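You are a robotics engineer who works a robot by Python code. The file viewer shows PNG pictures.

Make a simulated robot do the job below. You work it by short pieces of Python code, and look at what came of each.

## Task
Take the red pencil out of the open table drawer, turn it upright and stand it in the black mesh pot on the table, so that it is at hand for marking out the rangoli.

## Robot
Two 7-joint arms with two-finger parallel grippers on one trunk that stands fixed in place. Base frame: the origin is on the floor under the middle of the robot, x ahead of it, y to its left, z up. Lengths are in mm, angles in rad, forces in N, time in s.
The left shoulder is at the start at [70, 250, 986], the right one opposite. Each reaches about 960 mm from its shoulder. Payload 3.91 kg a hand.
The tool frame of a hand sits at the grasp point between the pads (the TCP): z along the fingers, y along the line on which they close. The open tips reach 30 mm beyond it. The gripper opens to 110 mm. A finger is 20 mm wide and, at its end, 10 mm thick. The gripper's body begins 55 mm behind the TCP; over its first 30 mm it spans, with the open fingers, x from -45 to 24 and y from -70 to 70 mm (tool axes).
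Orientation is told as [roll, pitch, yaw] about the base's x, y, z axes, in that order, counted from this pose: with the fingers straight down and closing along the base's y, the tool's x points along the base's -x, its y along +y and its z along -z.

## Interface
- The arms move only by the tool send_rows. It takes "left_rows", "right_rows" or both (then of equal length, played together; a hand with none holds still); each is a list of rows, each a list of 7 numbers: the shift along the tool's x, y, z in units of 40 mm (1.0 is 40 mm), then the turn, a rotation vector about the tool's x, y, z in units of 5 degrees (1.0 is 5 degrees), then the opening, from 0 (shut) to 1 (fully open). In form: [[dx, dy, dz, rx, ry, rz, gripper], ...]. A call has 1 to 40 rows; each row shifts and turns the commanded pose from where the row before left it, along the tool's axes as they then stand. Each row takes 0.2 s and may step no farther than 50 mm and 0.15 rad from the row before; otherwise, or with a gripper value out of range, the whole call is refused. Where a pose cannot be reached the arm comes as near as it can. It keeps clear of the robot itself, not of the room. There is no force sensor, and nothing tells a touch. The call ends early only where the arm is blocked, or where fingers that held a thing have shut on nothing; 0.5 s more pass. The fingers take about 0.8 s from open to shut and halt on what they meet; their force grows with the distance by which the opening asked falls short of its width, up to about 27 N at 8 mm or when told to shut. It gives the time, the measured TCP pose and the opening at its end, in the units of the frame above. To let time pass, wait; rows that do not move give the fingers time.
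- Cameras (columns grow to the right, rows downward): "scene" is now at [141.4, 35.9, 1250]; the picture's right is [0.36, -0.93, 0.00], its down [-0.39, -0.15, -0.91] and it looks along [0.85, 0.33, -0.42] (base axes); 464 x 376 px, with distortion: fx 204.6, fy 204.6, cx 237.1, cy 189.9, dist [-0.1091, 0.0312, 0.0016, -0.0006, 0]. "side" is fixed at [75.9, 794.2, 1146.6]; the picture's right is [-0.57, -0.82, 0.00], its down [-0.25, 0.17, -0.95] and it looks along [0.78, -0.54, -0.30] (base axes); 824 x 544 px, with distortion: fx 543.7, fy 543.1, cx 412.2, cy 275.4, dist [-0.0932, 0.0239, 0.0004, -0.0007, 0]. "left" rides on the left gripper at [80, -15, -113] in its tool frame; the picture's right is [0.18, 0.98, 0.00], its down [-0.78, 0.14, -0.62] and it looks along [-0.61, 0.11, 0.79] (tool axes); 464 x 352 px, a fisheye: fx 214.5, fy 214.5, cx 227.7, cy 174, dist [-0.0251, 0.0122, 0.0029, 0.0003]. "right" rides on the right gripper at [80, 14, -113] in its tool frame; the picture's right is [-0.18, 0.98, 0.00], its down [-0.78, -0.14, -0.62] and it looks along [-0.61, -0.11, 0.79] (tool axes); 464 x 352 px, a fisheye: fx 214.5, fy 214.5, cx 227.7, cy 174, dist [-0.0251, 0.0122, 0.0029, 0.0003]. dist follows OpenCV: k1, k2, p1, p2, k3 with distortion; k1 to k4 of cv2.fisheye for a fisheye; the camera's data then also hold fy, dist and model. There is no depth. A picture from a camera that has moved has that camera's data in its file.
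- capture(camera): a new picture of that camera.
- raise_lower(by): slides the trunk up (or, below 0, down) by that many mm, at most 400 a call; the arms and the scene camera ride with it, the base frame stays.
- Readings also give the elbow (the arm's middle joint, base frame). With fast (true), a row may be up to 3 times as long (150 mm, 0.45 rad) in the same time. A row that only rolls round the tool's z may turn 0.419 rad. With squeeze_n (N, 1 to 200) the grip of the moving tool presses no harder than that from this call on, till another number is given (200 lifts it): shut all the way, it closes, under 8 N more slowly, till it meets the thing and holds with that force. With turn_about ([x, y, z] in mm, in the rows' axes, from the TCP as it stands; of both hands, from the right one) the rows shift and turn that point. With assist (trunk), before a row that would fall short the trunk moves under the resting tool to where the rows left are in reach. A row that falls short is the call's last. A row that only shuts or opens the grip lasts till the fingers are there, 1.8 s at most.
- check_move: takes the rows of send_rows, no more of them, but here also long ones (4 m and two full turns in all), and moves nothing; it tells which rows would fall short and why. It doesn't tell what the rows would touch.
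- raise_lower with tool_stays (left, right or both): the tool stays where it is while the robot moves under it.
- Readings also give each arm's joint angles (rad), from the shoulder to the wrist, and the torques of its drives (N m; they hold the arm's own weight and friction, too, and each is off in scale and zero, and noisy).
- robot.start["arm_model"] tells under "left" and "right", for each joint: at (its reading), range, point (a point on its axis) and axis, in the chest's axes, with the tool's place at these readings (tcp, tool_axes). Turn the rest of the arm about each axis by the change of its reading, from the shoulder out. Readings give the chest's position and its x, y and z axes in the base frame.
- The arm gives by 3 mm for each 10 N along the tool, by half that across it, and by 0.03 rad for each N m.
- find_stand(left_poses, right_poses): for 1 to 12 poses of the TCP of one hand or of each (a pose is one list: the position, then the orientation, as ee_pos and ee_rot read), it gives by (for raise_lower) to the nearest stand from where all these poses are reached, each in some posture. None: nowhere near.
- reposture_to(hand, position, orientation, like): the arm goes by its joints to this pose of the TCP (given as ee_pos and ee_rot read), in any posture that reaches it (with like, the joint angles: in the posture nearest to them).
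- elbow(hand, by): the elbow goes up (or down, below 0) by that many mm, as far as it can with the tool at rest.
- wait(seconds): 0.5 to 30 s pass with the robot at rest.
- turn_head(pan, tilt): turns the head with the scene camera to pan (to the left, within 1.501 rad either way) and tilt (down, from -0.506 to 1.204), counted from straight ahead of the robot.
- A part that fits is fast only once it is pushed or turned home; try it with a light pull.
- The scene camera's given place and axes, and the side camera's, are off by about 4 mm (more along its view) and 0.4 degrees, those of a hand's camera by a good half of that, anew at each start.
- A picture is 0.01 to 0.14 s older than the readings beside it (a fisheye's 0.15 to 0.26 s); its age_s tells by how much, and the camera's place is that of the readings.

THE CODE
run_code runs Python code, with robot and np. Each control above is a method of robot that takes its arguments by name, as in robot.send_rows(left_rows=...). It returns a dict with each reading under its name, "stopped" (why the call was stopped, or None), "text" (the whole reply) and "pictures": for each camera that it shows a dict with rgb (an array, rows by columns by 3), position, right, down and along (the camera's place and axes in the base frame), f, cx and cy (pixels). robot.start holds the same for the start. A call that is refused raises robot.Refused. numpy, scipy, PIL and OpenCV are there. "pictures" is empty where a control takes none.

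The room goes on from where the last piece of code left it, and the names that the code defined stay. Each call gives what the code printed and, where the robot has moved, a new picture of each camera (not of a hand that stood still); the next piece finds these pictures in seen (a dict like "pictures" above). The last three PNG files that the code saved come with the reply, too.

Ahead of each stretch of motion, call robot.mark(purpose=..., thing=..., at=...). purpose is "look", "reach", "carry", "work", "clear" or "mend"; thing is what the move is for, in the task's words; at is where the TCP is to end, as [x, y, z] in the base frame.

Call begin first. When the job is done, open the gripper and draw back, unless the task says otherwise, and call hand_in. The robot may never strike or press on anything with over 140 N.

Request:
begin()

```text
The code runs in /workdir/runs/start0.
time_s: 0.0
left_ee_pos: [433.0, 466.6, 1076.6]
left_ee_rot: [-0.003, 0.001, -0.001]
left_width: 110.1
left_joint angles: [2.667, 1.271, -2.089, 1.819, 2.004, -2.014, 0.564]
left_joint torques: [11.85, -14.99, 8.63, -4.01, -0.06, 0.02, -0.03]
left_elbow: [142.6, 625.9, 1098.8]
right_ee_pos: [577.4, 28.9, 1135.0]
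right_ee_rot: [-0.002, 0.002, 0.001]
right_width: 109.9
right_joint angles: [2.019, 0.105, -1.311, 1.15, -1.257, 2.011, -1.965]
right_joint torques: [20.08, 2.81, 6.82, -1.45, 0.05, 0.16, -0.06]
right_elbow: [428.5, -272.5, 1163.1]
trunk travel left (down, up): [-421.0, 519.0]
chest position: [3.0, 2.7, 984.9]
chest axes: [[1.0, 0.0, -0.0034], [0.0, 1.0, -0.0018], [0.0034, 0.0018, 1.0]]
head pan, tilt: [0.368, 0.428]
at 0 s; pictures: scene, right, left, side
```

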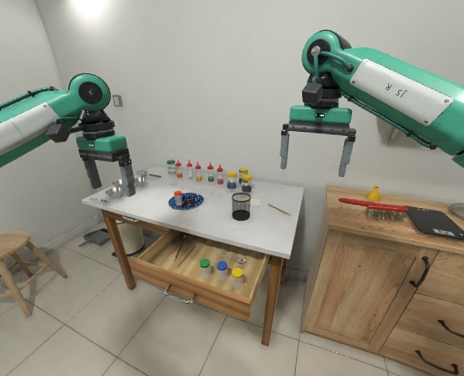

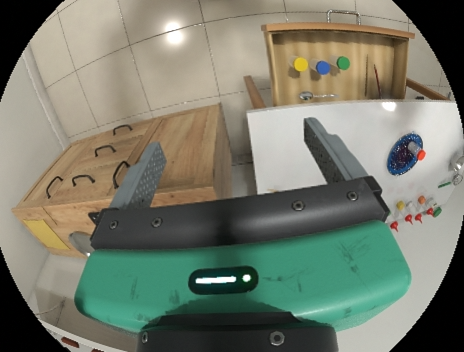

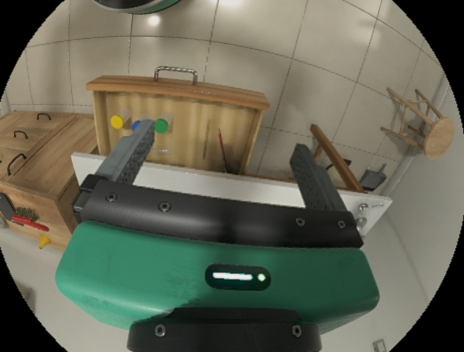

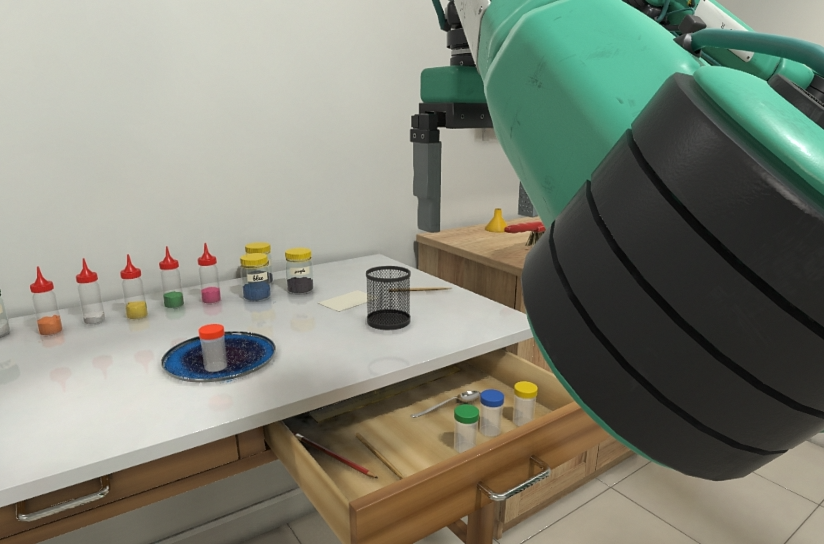

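```python
import cv2, json
from PIL import Image
S=robot.start
print(S.keys())
for k,p in S['pictures'].items():
    print(k,{a:(b if a!='rgb' else b.shape) for a,b in p.items()})
print(S['arm_model'])
def crop(p,box,s,name):
    im=Image.fromarray(p['rgb'] if isinstance(p,dict) else p).crop(box)
    im=im.resize((im.width*s,im.height*s),Image.BICUBIC); im.save(name)
P=S['pictures']
crop(P['side'],(260,360,500,520),5,'a.png')
crop(P['scene'],(120,150,320,330),5,'b.png')
crop(P['left'],(160,70,290,200),7,'c.png')
```

```text
dict_keys(['stopped', 'text', 'time_s', 'left_ee_pos', 'left_ee_rot', 'left_width', 'left_joint angles', 'left_joint torques', 'left_elbow', 'right_ee_pos', 'right_ee_rot', 'right_width', 'right_joint angles', 'right_joint torques', 'right_elbow', 'trunk travel left (down, up)', 'chest position', 'chest axes', 'head pan, tilt', 'pictures', 'arm_model'])
scene {'position': array([ 141.4,   35.9, 1250. ]), 'right': array([ 3.603e-01, -9.328e-01,  5.000e-04]), 'down': array([-0.3907, -0.1514, -0.908 ]), 'along': array([ 0.8471,  0.3269, -0.419 ]), 'f': 204.6, 'cx': 237.1, 'cy': 189.9, 'fy': 204.6, 'dist': array([-0.1091,  0.0312,  0.0016, -0.0006,  0.    ]), 'model': 'radial', 'age_s': 0.022, 'rgb': (376, 464, 3)}
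right {'position': array([ 496.2,   42.3, 1246.5]), 'right': array([ 0.1787,  0.9839, -0.002 ]), 'down': array([ 0.7766, -0.1397,  0.6143]), 'along': array([ 0.6041, -0.1113, -0.7891]), 'f': 214.5, 'cx': 227.7, 'cy': 174.0, 'fy': 214.5, 'dist': array([-0.0251,  0.0122,  0.0029,  0.0003]), 'model': 'fisheye', 'age_s': 0.222, 'rgb': (352, 464, 3)}
left {'position': array([ 353.1,  452.9, 1189.3]), 'right': array([-1.788e-01,  9.839e-01, -7.000e-04]), 'down': array([0.7762, 0.1415, 0.6144]), 'along': array([ 0.6046,  0.1093, -0.789 ]), 'f': 214.5, 'cx': 227.7, 'cy': 174.0, 'fy': 214.5, 'dist': array([-0.0251,  0.0122,  0.0029,  0.0003]), 'model': 'fisheye', 'age_s': 0.191, 'rgb': (352, 464, 3)}
side {'position': array([  75.9,  794.2, 1146.6]), 'right': array([-0.5687, -0.8226,  0.    ]), 'down': array([-0.2491,  0.1722, -0.953 ]), 'along': array([ 0.7839, -0.542 , -0.3029]), 'f': 543.7, 'cx': 412.2, 'cy': 275.4, 'fy': 543.1, 'dist': array([-0.0932,  0.0239,  0.0004, -0.0007,  0.    ]), 'model': 'radial', 'age_s': 0.064, 'rgb': (544, 824, 3)}
{'left': {'at': [2.66599, 1.26973, -2.08968, 1.81793, 2.00346, -2.01394, 0.56392], 'range': [[-1.15192, 2.96706], [-0.40143, 2.56563], [-2.56563, 2.56563], [0.03491, 2.51327], [-2.86234, 2.86234], [-2.00713, 2.00713], [-3.00197, 3.00197]], 'point': [[66.6, 172.6, 0.9], [66.6, 248.2, 1.0], [82.8, 362.7, 32.9], [136.9, 624.8, 117.6], [233.6, 584.8, 176.4], [425.1, 463.0, 285.1], [425.4, 463.1, 230.1]], 'axis': [[0.0, -1.0, -0.0018], [-0.8906, -0.0008, 0.4548], [-0.1348, -0.9546, -0.2658], [0.5579, 0.1485, -0.8165], [-0.761, 0.4841, -0.4319], [-0.5345, -0.8452, -0.0055], [-0.0058, -0.0028, 1.0]], 'slides': [False, False, False, False, False, False, False], 'tcp': [426.2, 463.5, 95.1], 'tool_axes': [[-1.0, 0.0, -0.0058], [0.0, 1.0, 0.0028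], [0.0058, 0.0028, -1.0]]}, 'right': {'at': [2.01935, 0.1042, -1.31127, 1.1507, -1.25611, 2.0101, -1.96507], 'range': [[-1.15192, 2.96706], [-0.40143, 2.56563], [-2.56563, 2.56563], [0.03491, 2.51327], [-2.86234, 2.86234], [-2.00713, 2.00713], [-3.00197, 3.00197]], 'point': [[66.6, -176.2, 0.2], [66.6, -251.8, 0.1], [174.0, -264.4, 52.2], [424.1, -274.5, 179.3], [481.4, -185.5, 235.9], [568.3, 24.5, 344.0], [568.6, 24.6, 289.0]], 'axis': [[0.0, -1.0, -0.0018], [0.4368, 0.0017, -0.8996], [0.8947, -0.1048, 0.4342], [-0.4462, -0.2568, 0.8573], [0.3451, 0.8345, 0.4296], [-0.9233, 0.3842, -0.0045], [0.0059, 0.0026, -1.0]], 'slides': [False, False, False, False, False, False, False], 'tcp': [569.4, 25.0, 154.0], 'tool_axes': [[-1.0, 0.0001, -0.0059], [0.0001, 1.0, 0.0026], [0.0059, 0.0026, -1.0]]}}
at 0 s; pictures: a.png, b.png, c.png
```

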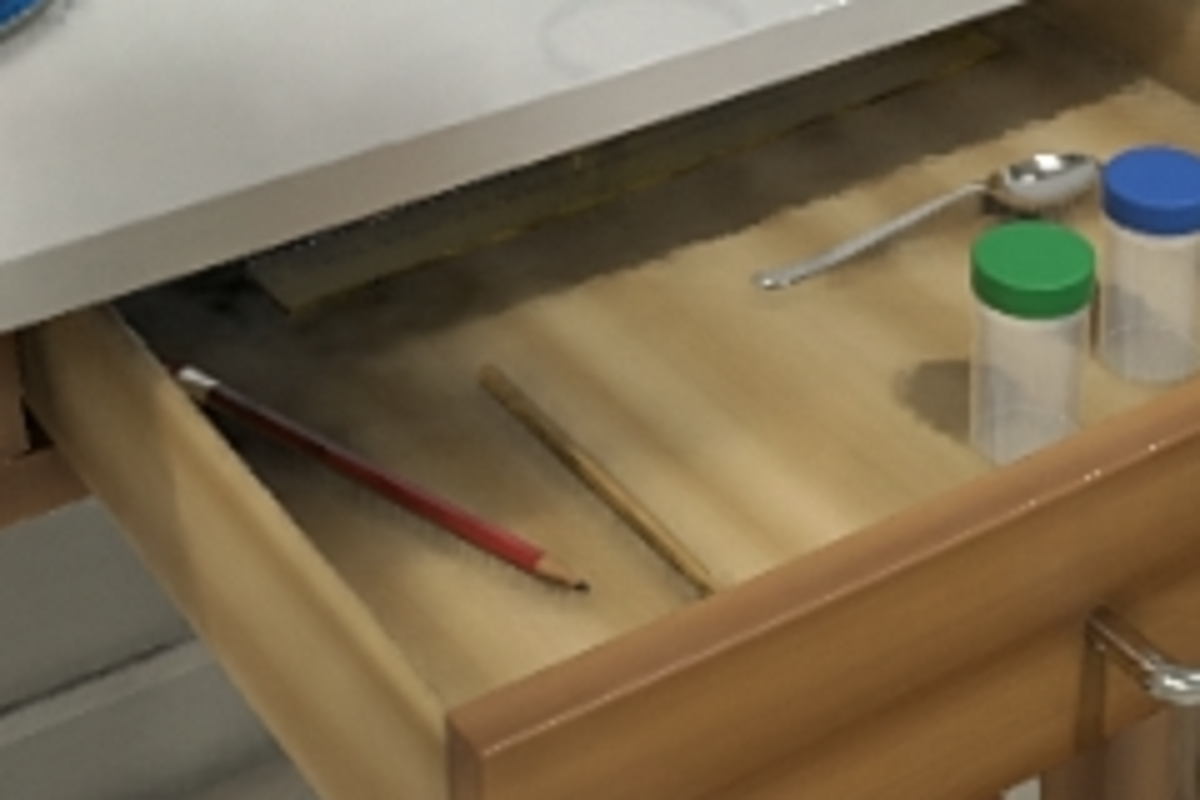

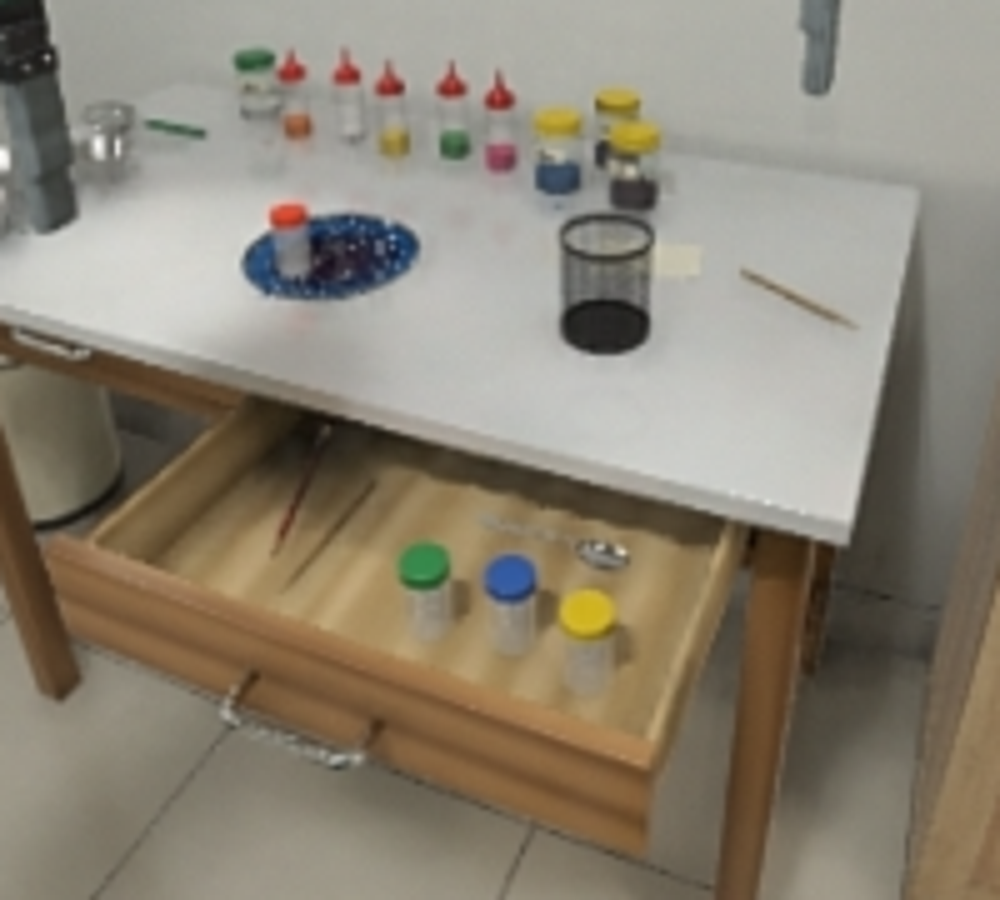

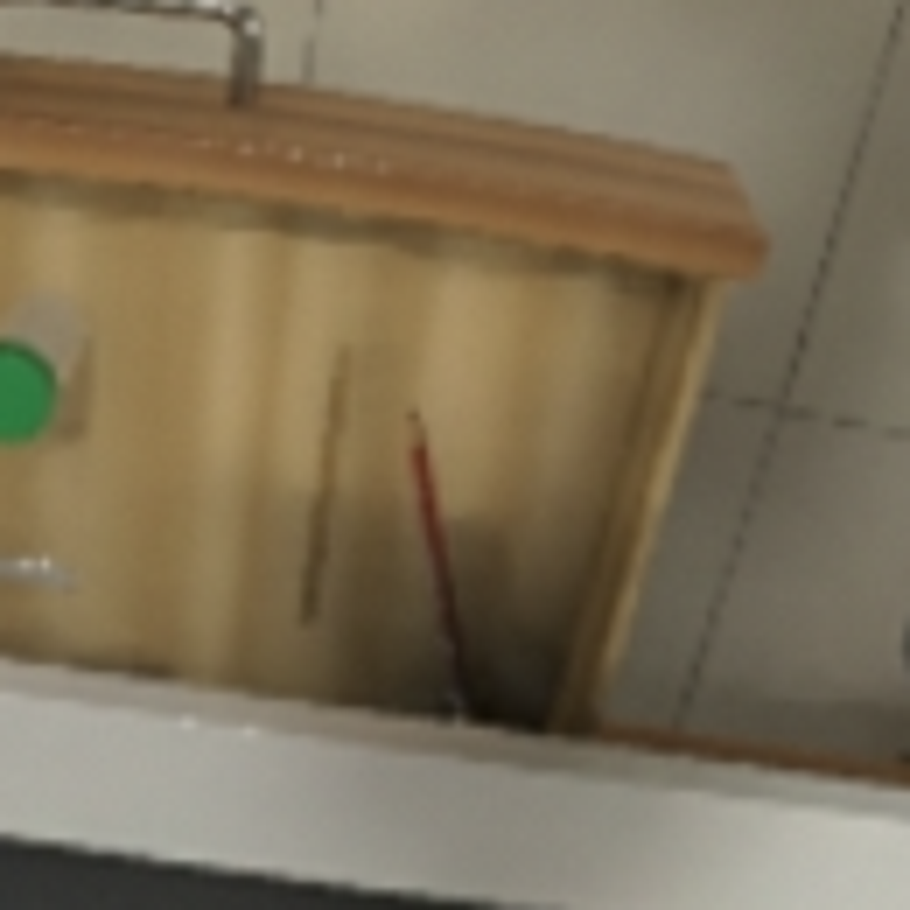

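```python
from scipy.spatial.transform import Rotation as Rot
def Kof(p): return np.array([[p['f'],0,p['cx']],[0,p['fy'],p['cy']],[0,0,1.]])
def Rof(p): return np.array([p['right'],p['down'],p['along']]).T
def ray(p,uv):
    a=np.array(uv,float).reshape(1,1,2)
    if p['model']=='fisheye': n=cv2.fisheye.undistortPoints(a,Kof(p),np.array(p['dist']))
    else: n=cv2.undistortPointsIter(a,Kof(p),np.array(p['dist']),None,None,(3,100,1e-9))
    d=Rof(p)@np.array([*n.ravel(),1.]); return np.array(p['position']),d/np.linalg.norm(d)
def proj(p,X):
    X=np.atleast_2d(np.array(X,float)); c=(X-p['position'])@Rof(p)
    if p['model']=='fisheye': u,_=cv2.fisheye.projectPoints(c.reshape(-1,1,3),np.zeros(3),np.zeros(3),Kof(p),np.array(p['dist']))
    else: u,_=cv2.projectPoints(c,np.zeros(3),np.zeros(3),Kof(p),np.array(p['dist']))
    return u.reshape(-1,2)
def tri(obs):
    A=np.zeros((3,3));b=np.zeros(3)
    for p,uv in obs:
        o,d=ray(p,uv);M=np.eye(3)-np.outer(d,d);A+=M;b+=M@o
    X=np.linalg.solve(A,b)
    return X.round(1),[(proj(p,X)[0]-uv).round(1) for p,uv in obs]
def onz(p,uv,z):
    o,d=ray(p,uv);return (o+d*(z-o[2])/d[2]).round(1)
def px(box,s,xy): return np.array([box[0]+(xy[0]+.5)/s-.5,box[1]+(xy[1]+.5)/s-.5])
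sd=lambda *xy:(P['side'],px((260,360),5,xy))
sc=lambda *xy:(P['scene'],px((120,150),5,xy))
lf=lambda *xy:(P['left'],px((160,70),7,xy))
print('tip',tri([sd(588,587),sc(272,556),lf(412,412)]))
print('red start',tri([sd(538,560),lf(418,447)]))
print('ferrule',tri([sd(195,380),sc(324,430),lf(458,705)]))
print('stick',tri([sd(485,372),sc(374,481),lf(306,622)]))
print('front panel top left near',tri([sd(484,752),sc(45,547),lf(765,237)]))
crop(P['right'],(330,30,430,130),9,'a.png')
crop(P['side'],(340,250,460,350),9,'b.png')
crop(P['scene'],(215,180,275,230),16,'c.png')
```

```text
tip (array([608.8, 479.7, 664. ]), [array([ 2.5, -2.1]), array([0.5, 1. ]), array([2.3, 1.1])])
red start (array([631.1, 481.6, 653.3]), [array([3.2, 1.6]), array([0.9, 1.5])])
ferrule (array([751.4, 526.9, 667.3]), [array([ 5.8, -1.2]), array([0.3, 1.8]), array([3.3, 3.4])])
stick (array([715.1, 451.6, 663.9]), [array([ 2.7, -2.2]), array([0.4, 1.3]), array([2.3, 1.4])])
front panel top left near (array([490.5, 575.4, 739.7]), [array([ 3.2, -2.1]), array([0.2, 1.3]), array([2.2, 1.9])])
at 0 s; pictures: a.png, b.png, c.png
```

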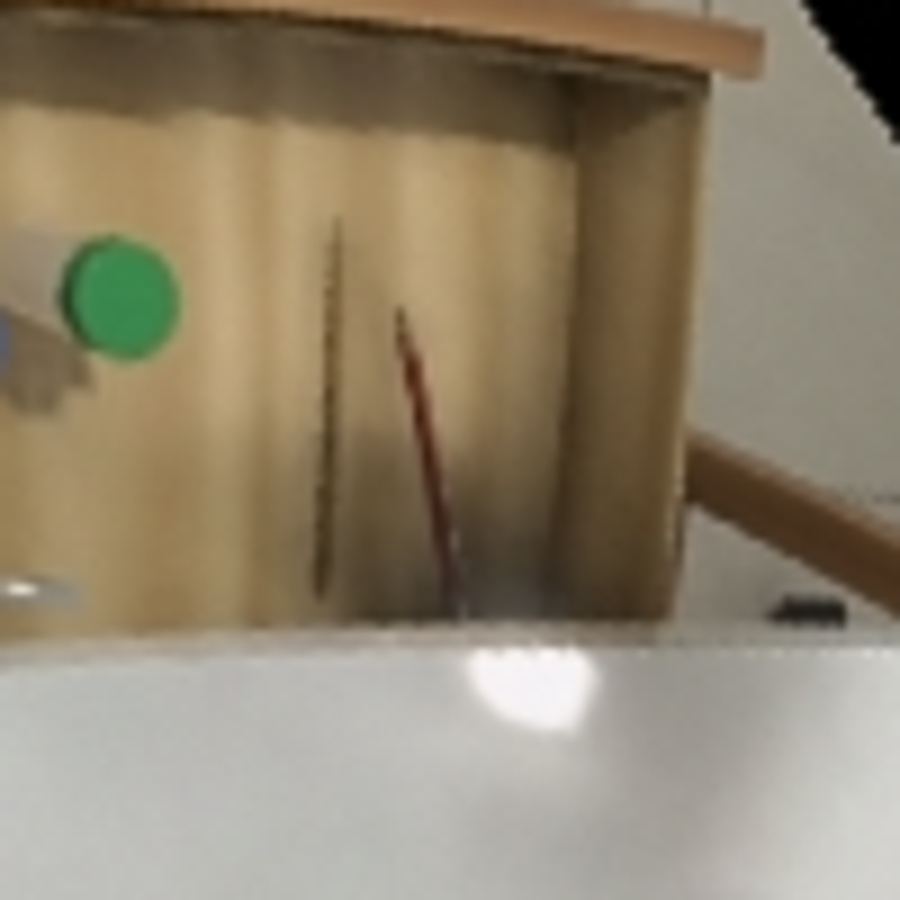

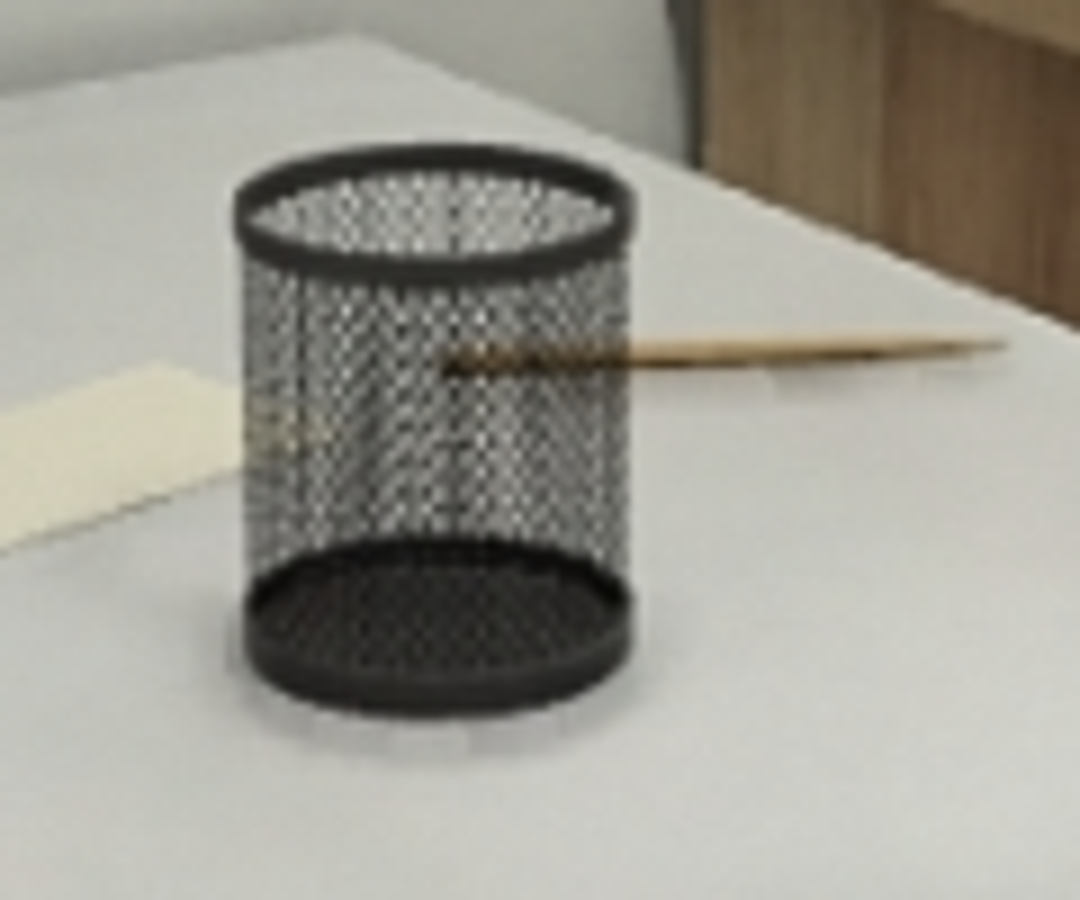

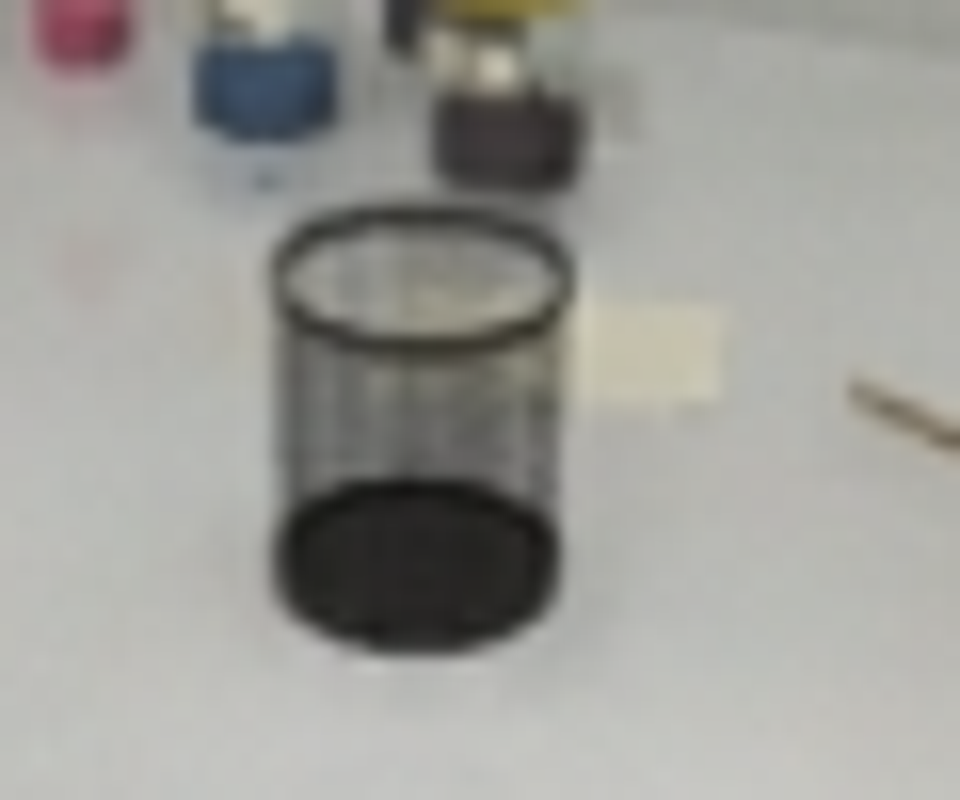

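```python
crop(P['right'],(230,0,464,240),5,'a.png')
crop(P['left'],(60,55,400,215),4,'b.png')
crop(P['side'],(330,300,610,544),4,'c.png')
```

```text
at 0 s; pictures: a.png, b.png, c.png
```

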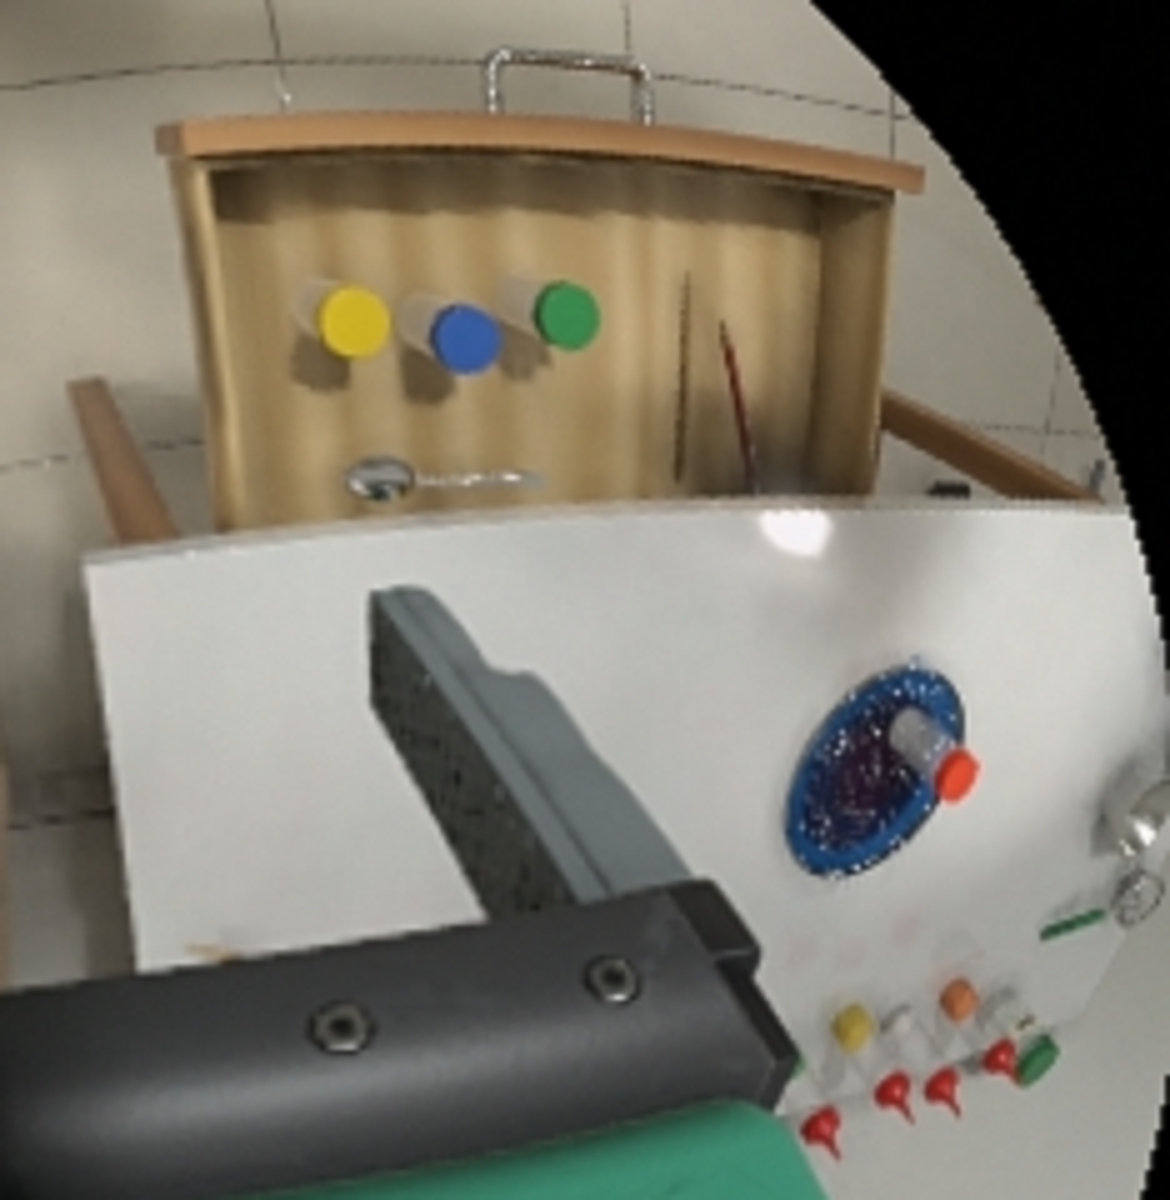

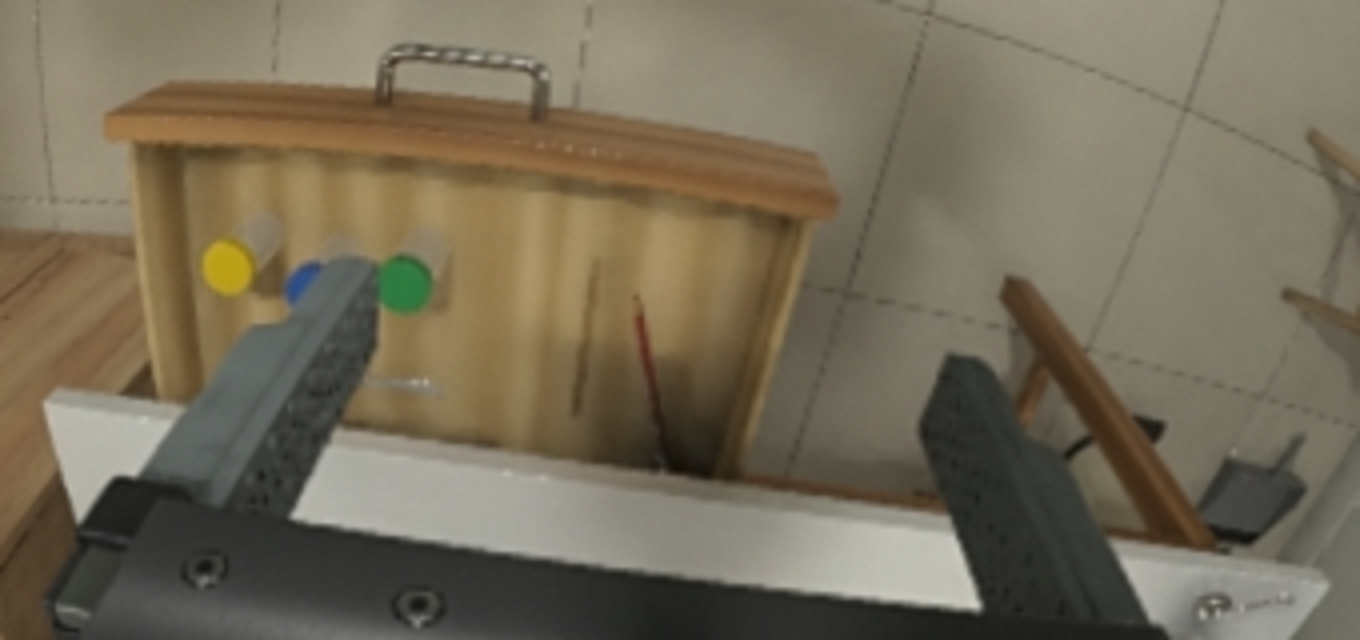

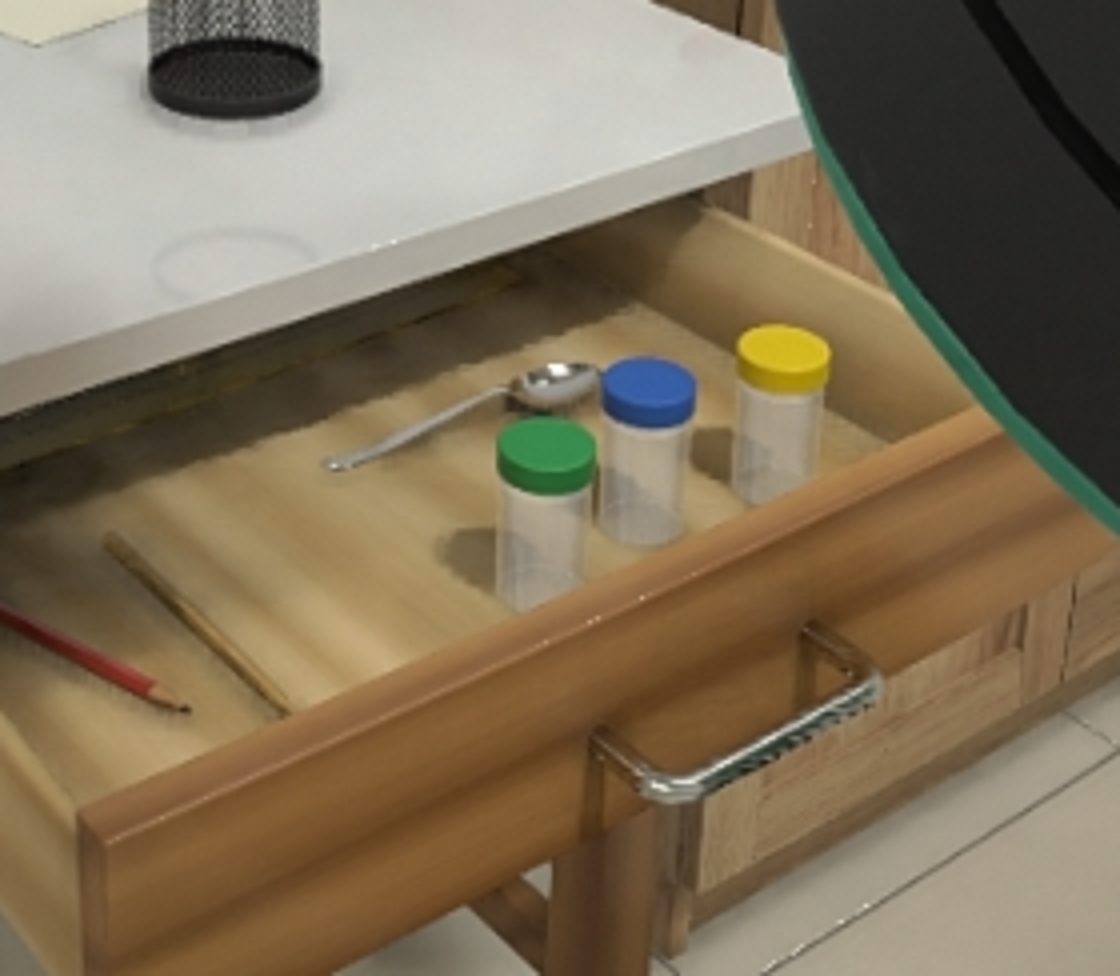

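```python
from scipy.optimize import least_squares
def O(cam,box,s): return lambda *xy:(cam,px(box,s,xy))
sd=O('side',(260,360),5); sc=O('scene',(120,150),5); lf=O('left',(160,70),7)
rt=O('right',(230,0),5); l2=O('left',(60,55),4); s2=O('side',(330,300),4); r9=O('right',(330,30),9); s9=O('side',(340,250),9); c16=O('scene',(215,180),16)
s1=O('side',(0,0),1)
pts={
'tip':[sd(588,587),sc(272,556),lf(412,412),r9(400,308)],
'ferrule':[sd(195,380),sc(324,430),lf(458,705)],
'stickend':[sd(485,372),sc(374,481),lf(306,622),r9(319,598)],
'sticktip':[sc(283,592),lf(346,345),r9(338,215)],
'panelTLn':[sd(484,752),sc(45,547),lf(765,237),r9(762,30)],
'panelTLf':[sd(448,712),lf(757,277),r9(762,78)],
'panelTRn':[sc(650,768),l2(106,116),rt(178,124)],
'green':[s2(547,442),sc(425,561),l2(404,285),rt(570,316)],
'blue':[s2(649,380),sc(511,573),rt(467,340)],
'yellow':[s2(784,346),sc(588,609),l2(227,268),rt(356,322)],
'tableNR':[sc(850,526),l2(46,403),rt(86,565)],
'redlid':[s1(211,329.5),sc(289,212),rt(959,777)],
'pottop':[s9(437,205),c16(424,275)],
'potbot':[s9(439,640),c16(418,575)],
'stick2tip':[s9(1005,345),sc(858,328),rt(188,948)],
'tableFR':[s9(355,35),sc(920,188)],
'paper':[s9(160,362),c16(722,308)],
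}
def adj(p,v):
    q=dict(p);R=Rot.from_rotvec(v[3:]).as_matrix()
    q['position']=p['position']+v[:3]
    for k in('right','down','along'):q[k]=R@p[k]
    return q
def bundle(PP,pts,sig,grp=None):
    cams=list(PP);names=list(pts)
    X0=[tri([(PP[c],uv) for c,uv in pts[n]])[0] for n in names]
    nc=len(cams)
    def f(v):
        Q={c:adj(PP[c],v[6*i:6*i+6]) for i,c in enumerate(cams)}
        r=[]
        for i,c in enumerate(cams):
            r+=list(v[6*i:6*i+3]/sig[c][0])+list(v[6*i+3:6*i+6]/sig[c][1])
        for j,n in enumerate(names):
            for c,uv in pts[n]: r+=list((proj(Q[c],v[6*nc+3*j:6*nc+3*j+3])[0]-uv)/0.4)
        return np.array(r)
    v0=np.r_[np.zeros(6*nc),np.ravel(X0)]
    s=least_squares(f,v0,loss='soft_l1',f_scale=2,x_scale='jac')
    v=s.x;Q={c:adj(PP[c],v[6*i:6*i+6]) for i,c in enumerate(cams)}
    for i,c in enumerate(cams):print(c,v[6*i:6*i+3].round(1),np.degrees(v[6*i+3:6*i+6]).round(2))
    X={}
    for j,n in enumerate(names):
        X[n]=v[6*nc+3*j:6*nc+3*j+3];print(n,X[n].round(1),[tuple((proj(Q[c],X[n])[0]-uv).round(1).tolist()) for c,uv in pts[n]])
    return Q,X
sig={'scene':(4,.007),'side':(4,.007),'left':(2.5,.005),'right':(2.5,.005)}
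Q,X=bundle(P,pts,sig)
```

```text
scene [-2.7 -0.8  0. ] [-0.4   0.22 -0.18]
right [ 2.   1.3 -1.9] [ 0.02 -0.09 -0.08]
left [-0.2 -0.4  2.7] [ 0.27 -0.04  0.08]
side [-1.7 -1.5 -1.6] [-0.42 -0.05 -0.29]
tip [607.1 475.5 662.4] [(-0.1, -0.1), (0.2, -0.1), (-0.0, -0.6), (0.1, 0.1)]
ferrule [754.9 524.7 664.5] [(0.5, 0.2), (0.3, 0.2), (1.6, 2.8)]
stickend [714.5 446.9 661.5] [(-0.1, -0.1), (0.3, 0.2), (0.1, -0.1), (0.1, -0.1)]
sticktip [578.  445.4 664.7] [(-0.1, -0.4), (-0.1, -2.0), (0.0, 1.1)]
panelTLn [488.6 572.3 738.6] [(-0.0, -0.1), (-0.3, 0.0), (-0.0, 0.1), (-0.3, -0.1)]
panelTLf [502.9 573.1 739.4] [(-0.1, 0.0), (-0.1, 0.3), (-0.1, -0.6)]
panelTRn [489.1 129.2 737.3] [(0.0, 0.1), (-0.0, 0.1), (0.1, -0.0)]
green [595.3 329.  722.7] [(0.1, 0.3), (-0.2, 0.0), (-0.4, 0.4), (0.2, 0.0)]
blue [607.7 267.3 722.7] [(0.0, 0.0), (0.1, 0.0), (0.1, 0.1)]
yellow [595.1 206.5 723.8] [(0.0, 0.0), (-0.1, 0.2), (-0.0, 0.2), (0.0, 0.0)]
tableNR [694.   53.8 762.2] [(-0.0, -0.2), (-0.0, -0.6), (0.0, 0.3)]
redlid [854.1 612.7 826.6] [(-0.0, -0.1), (-0.1, 0.1), (-0.1, -0.1)]
pottop [863.  292.2 858.8] [(0.0, 0.1), (0.0, -0.2)]
potbot [863.  292.5 765.5] [(0.0, 0.0), (0.0, -0.1)]
stick2tip [940.3  82.3 768.7] [(-0.3, -0.3), (0.0, 0.0), (-0.3, -0.5)]
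tableFR [1283.3   54.1  764.8] [(-0.0, -0.0), (0.0, 0.1)]
paper [1044.4  255.5  767.3] [(0.0, 0.0), (0.0, -0.1)]
at 0 s; pictures: none, as the robot has not moved
```

```python
def onp(p,uv,ax,val):
    o,d=ray(p,uv);return (o+d*(val-o[ax])/d[ax]).round(1)
q=lambda o,ax,val:onp(Q[o[0]],o[1],ax,val)
print('table top edge',q(sd(0,263),2,764),q(sd(850,3),2,764),q(rt(800,510),2,764),q(l2(540,476),2,764))
print('table under edge',q(sd(0,334),0,694),q(sd(1020,3),0,694))
print('wall top at the panel', tri([(Q[c],uv) for c,uv in [lf(715,283),r9(702,85),sc(90,541)]]))
print('wall top inner (side)',q(sd(110,305),2,728),q(sd(440,700),2,728))
print('wall foot (right cam)',q(r9(577,160),2,658.5),q(r9(558,480),2,658.5))
print('eraser end',q(sd(168,366),2,662.4),'ferrule',q(sd(183,373),2,662.4),q(sd(212,389),2,662.4),'red start',q(sd(538,560),2,662.4),'tip',q(sd(588,587),2,662.4))
print('pot rim',q(s9(236,205),2,859),q(s9(638,205),2,859),q(s9(437,143),2,861),q(s9(437,262),2,861))
crop(P['scene'],(265,50,385,190),7,'a.png')
crop(P['scene'],(35,90,165,210),7,'b.png')
crop(P['side'],(390,0,550,240),4,'c.png')
```

```text
table top edge [692.1 601.3 764. ] [690.9 325.7 764. ] [695. 469. 764.] [695.2 431.2 764. ]
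table under edge [694.  602.7 741.9] [694.  252.5 742.2]
wall top at the panel (array([513.2, 561.3, 724.4]), [array([-1.2,  0.1]), array([0.4, 0.8]), array([-0.9,  0.6])])
wall top inner (side) [712.5 565.3 728. ] [519.4 566.5 728. ]
wall foot (right cam) [547.7 560.3 658.5] [669.8 561.1 658.5]
eraser end [770.3 527.8 662.4] ferrule [764.2 525.5 662.4] [751.3 521.6 662.4] red start [624.6 480.7 662.4] tip [606.9 475.4 662.4]
pot rim [885.  325.6 859. ] [840.3 259.1 859. ] [894.  272.3 861. ] [825.8 315.9 861. ]
at 0 s; pictures: a.png, b.png, c.png
```

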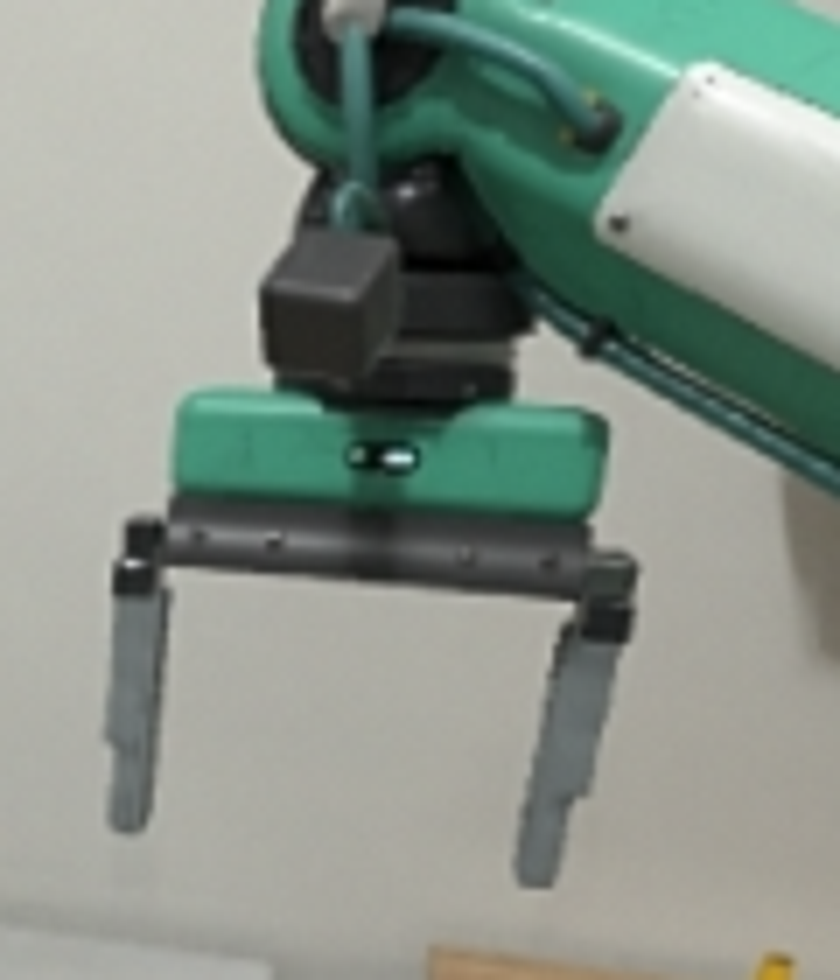

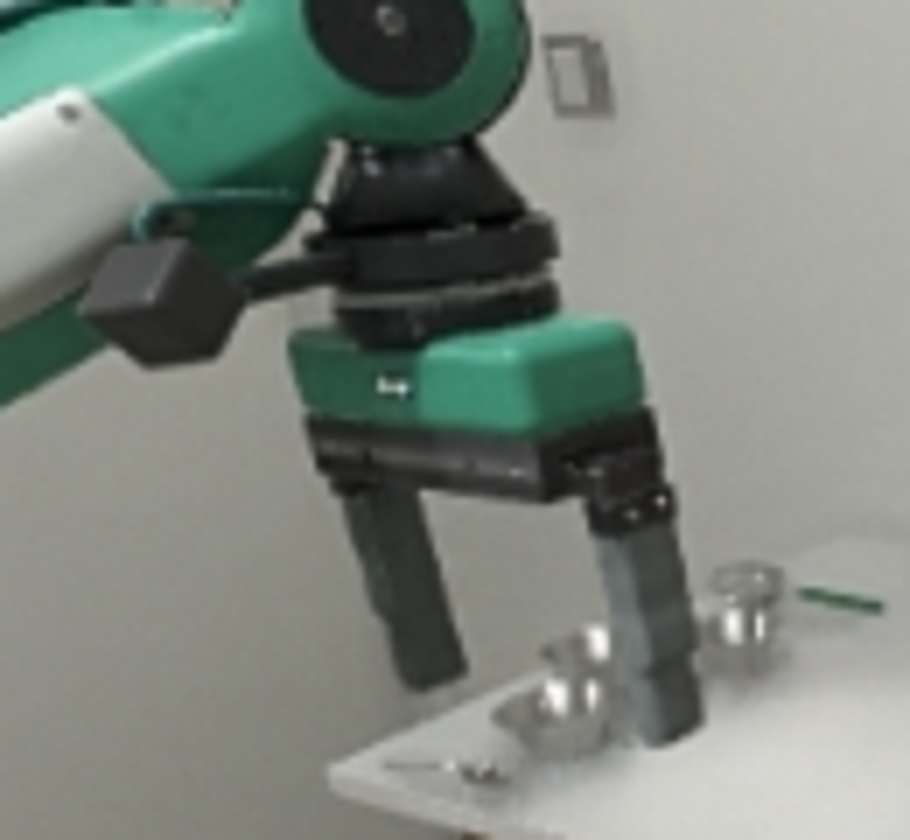

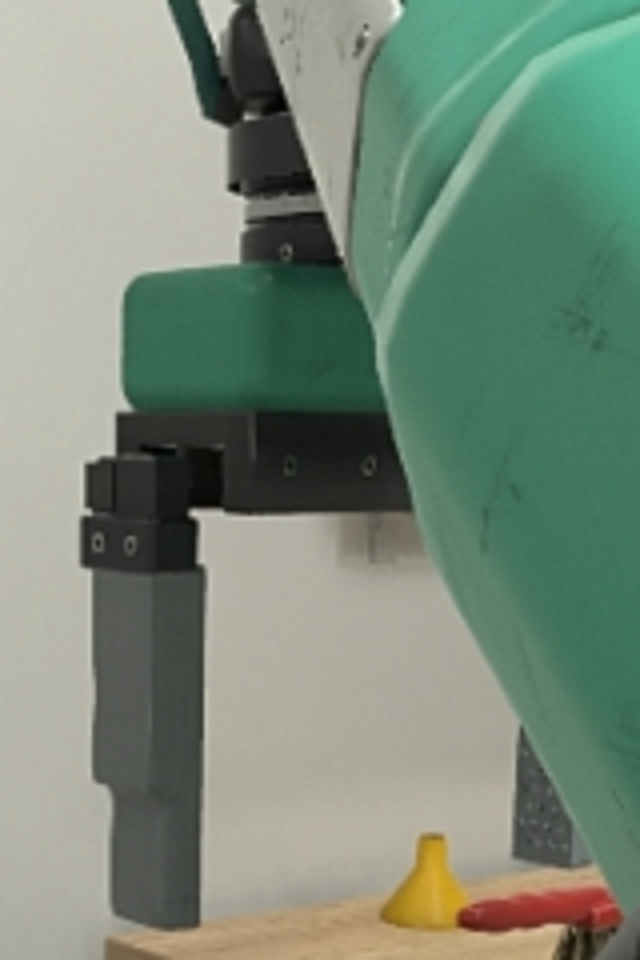

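```python
R0=np.diag([-1.,1,-1])
def Rr(rpy): return Rot.from_euler('xyz',rpy).as_matrix()@R0
def rpy(R): return Rot.from_matrix(R@R0.T).as_euler('xyz')
AM=S['arm_model']['left']
CH=np.array(S['chest position']);CA=np.array(S['chest axes']).T
def fk(qq,allp=False):
    R=np.eye(3);t=np.zeros(3);ps=[]
    for i in range(7):
        a=np.array(AM['axis'][i]);a=a/np.linalg.norm(a);p=np.array(AM['point'][i])
        ps.append(CH+CA@(R@p+t))
        Ri=Rot.from_rotvec(a*(qq[i]-AM['at'][i])).as_matrix()
        t=t+R@(p-Ri@p);R=R@Ri
    out=(CH+CA@(R@np.array(AM['tcp'])+t),CA@R@np.array(AM['tool_axes']).T)
    return out+(ps,) if allp else out
rg=np.array(AM['range'])
def ik(p,R,q0):
    def f(qq):
        a,b=fk(qq);return np.r_[(a-p)/100,Rot.from_matrix(b@R.T).as_rotvec()*3,0.02*(qq-q0)]
    s=least_squares(f,np.clip(q0,rg[:,0]+1e-3,rg[:,1]-1e-3),bounds=(rg[:,0],rg[:,1]))
    return s.x,np.linalg.norm(s.fun[:6])
def torows(p0,Rs,poses):
    rows=[];p=np.array(p0,float);R=Rs
    for pn,Rn,g in poses:
        rows.append([*(R.T@(pn-p)/40),*(Rot.from_matrix(R.T@Rn).as_rotvec()/np.radians(5)),g]);p=pn;R=Rn
    return [[float(x) for x in r] for r in rows]
def slerp(Ra,Rb,t): return Rot.from_rotvec(t*Rot.from_matrix(Rb@Ra.T).as_rotvec()).as_matrix()@Ra
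def line(pa,Ra,pb,Rb,n,ga,gb,ease=True):
    o=[]
    for i in range(1,n+1):
        t=i/n; s=(0.5*t+0.5*(3*t*t-2*t**3)) if ease else t
        o.append((pa+(pb-pa)*s,slerp(Ra,Rb,s),ga+(gb-ga)*t))
    return o
yaw=np.radians(17.8);tilt=np.radians(15)
u=np.array([np.cos(yaw),np.sin(yaw),0]);tip=np.array([607,475.4,662.4])
Rg=Rr([0,-tilt,yaw]);print(Rg.round(3))
ft=tip+38*u;ft[2]=658.6+0.7+10*np.sin(tilt)
pg=ft-30*Rg[:,2];print('pg',pg)
p0=np.array(S['left_ee_pos']);Rs=Rr(S['left_ee_rot'])
qq=np.array(S['left_joint angles']);print(fk(qq))
for pn,Rn,g in line(p0,Rs,pg,Rg,8,1,.3): qq,e=ik(pn,Rn,qq)
qg=qq;print('grasp',qg.round(2),e,fk(qg,1)[2][3].round())
ut=Rg.T@u; er_t=Rg.T@(tip+174*u-pg); tip_t=Rg.T@(tip-pg)
pot=np.array([863,292.3,764.])
def Rplace(phi):
    h=np.array([np.cos(phi),np.sin(phi),0]);dn=np.array([0,0,-1.])
    A=np.array([u,dn,np.cross(u,dn)]).T;B=np.array([dn,h,np.cross(dn,h)]).T
    return B@A.T@Rg
pl=pg+[-90,0,130]
for ph in (-110,-90,-70,-50,-30,0):
    Rp=Rplace(np.radians(ph));pp=pot+[0,0,5]-Rp@er_t
    path=line(pg,Rg,pl,Rg,3,0,0)+line(pl,Rg,pp+[0,0,120],Rp,12,0,0)+line(pp+[0,0,120],Rp,pp,Rp,2,0,0)
    qq=qg;em=0;Qs=[]
    for pn,Rn,g in path: qq,e=ik(pn,Rn,qq);em=max(em,e);Qs.append(qq)
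    ps=fk(qq,1)[2]
    print(ph,pp.round(),round(np.degrees(Rot.from_matrix(Rp@Rg.T).magnitude())),qq.round(2),round(em,3),'elbow',ps[3].round(),'wrist',ps[5].round())
    r=robot.check_move(left_rows=torows(p0,Rs,line(p0,Rs,pg,Rg,4,1,.3)+path));print(r['text'])
```

```text
[[-0.92  -0.306  0.246]
 [-0.295  0.952  0.079]
 [-0.259 -0.    -0.966]]
pg [635.78804032 484.64282858 690.86596524]
(array([ 429.07897834,  466.3170649 , 1077.90879549]), array([[-1.00001596e+00,  6.35145374e-04,  3.59127510e-03],
       [ 6.12765404e-04,  1.00000534e+00, -8.22886010e-06],
       [-3.59127126e-03, -5.96985922e-06, -1.00002169e+00]]))
grasp [ 1.89  1.04 -2.33  1.57  1.53 -0.91  0.85] 2.4611224884923636e-05 [ 279.  588. 1040.]
-110 [873. 319. 913.] 101 [ 1.55  0.34 -1.6   0.1   2.85 -1.94  1.38] 1.169 elbow [453. 365. 977.] wrist [808. 471. 970.]
left hand would fall short: row 14, 15, 16, 17, 18, 19, 20, 21 (row 14: joint 5, 6 at its end (1 is at the shoulder); short by 10.0 mm and 0.035 rad; no clear posture reaches the last pose from here; with assist the robot looks for a place from which the rows are in reach)
-90 [863. 321. 913.] 110 [ 1.54  0.36 -1.52  0.1   2.82 -1.72  1.48] 0.577 elbow [450. 375. 975.] wrist [803. 489. 965.]
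left hand would fall short: row 15, 16, 17, 18, 19, 20, 21 (row 15: joint 6 at its end (1 is at the shoulder); short by 8.0 mm and 0.035 rad; no clear posture reaches the last pose from here; with assist the robot looks for a place from which the rows are in reach)
-70 [853. 319. 913.] 121 [ 1.53  0.53 -1.55  0.44  2.86 -1.32  1.61] 0.0 elbow [424. 436. 973.] wrist [791. 492. 962.]
every row is in reach
-50 [845. 314. 913.] 134 [ 1.59  0.8  -1.68  1.04  2.86 -0.65  1.8 ] 0.0 elbow [363. 523. 988.] wrist [727. 455. 962.]
every row is in reach
-30 [838. 307. 913.] 147 [ 1.77  0.85 -1.97  1.34  2.64 -0.09  2.24] 0.0 elbow [ 344.  539. 1033.] wrist [679. 398. 962.]
every row is in reach
0 [835. 292. 913.] 167 [ 2.07  0.61 -2.57  1.49  2.86  0.53  2.57] 0.784 elbow [ 372.  470. 1130.] wrist [655. 335. 933.]
every row is in reach
at 0 s; pictures: scene, side
```

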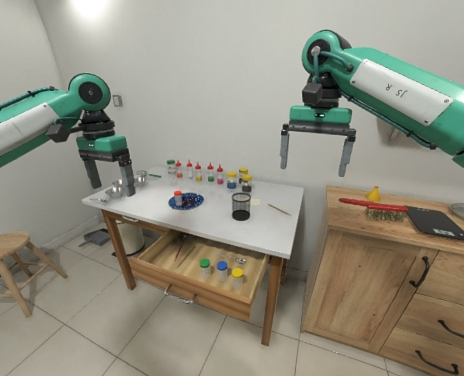

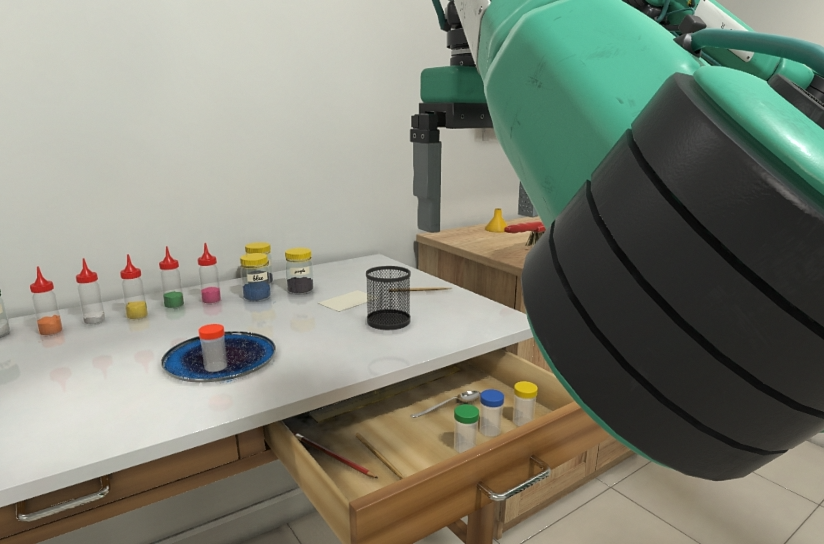

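```python
cur=[p0.copy(),Rs.copy(),1.0]
def go(poses,**k):
    r=robot.send_rows(left_rows=torows(cur[0],cur[1],poses),**k)
    cur[:]=[poses[-1][0].copy(),poses[-1][1].copy(),poses[-1][2]]
    print(r['text']);print('cmd',cur[0].round(1),rpy(cur[1]).round(3));return r
pre=pg-60*Rg[:,2]
robot.mark(purpose='reach',thing='red pencil',at=[float(x) for x in pg.round(1)])
r=go(line(p0,Rs,pre,Rg,13,1,.32))
```

```text
time_s: 3.8
left_ee_pos: [621.1, 481.7, 749.3]
left_ee_rot: [0.002, -0.261, 0.312]
left_width: 35.1
left_joint angles: [1.913, 1.145, -2.154, 1.669, 1.478, -1.11, 0.853]
left_joint torques: [19.01, -6.12, 10.79, -1.76, -0.23, 0.1, -0.05]
left_elbow: [244.9, 607.4, 1032.7]
right_ee_pos: [577.5, 28.9, 1135.4]
right_ee_rot: [-0.002, 0.002, 0.001]
right_width: 109.9
right_joint angles: [2.021, 0.103, -1.311, 1.148, -1.255, 2.012, -1.965]
right_joint torques: [20.12, 2.59, 7.11, -1.44, 0.09, 0.12, -0.07]
right_elbow: [428.5, -272.5, 1163.1]
left joints allow a turn about the tool's z of: [3.84, -2.094]
trunk travel left (down, up): [-421.0, 519.0]
chest position: [3.4, 2.7, 984.5]
chest axes: [[1.0, 0.0, -0.0039], [0.0, 1.0, -0.0018], [0.0039, 0.0018, 1.0]]
head pan, tilt: [0.368, 0.428]
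cmd [621.  479.9 748.8] [ 0.    -0.262  0.311]
at 4 s; pictures: scene, left, side
```

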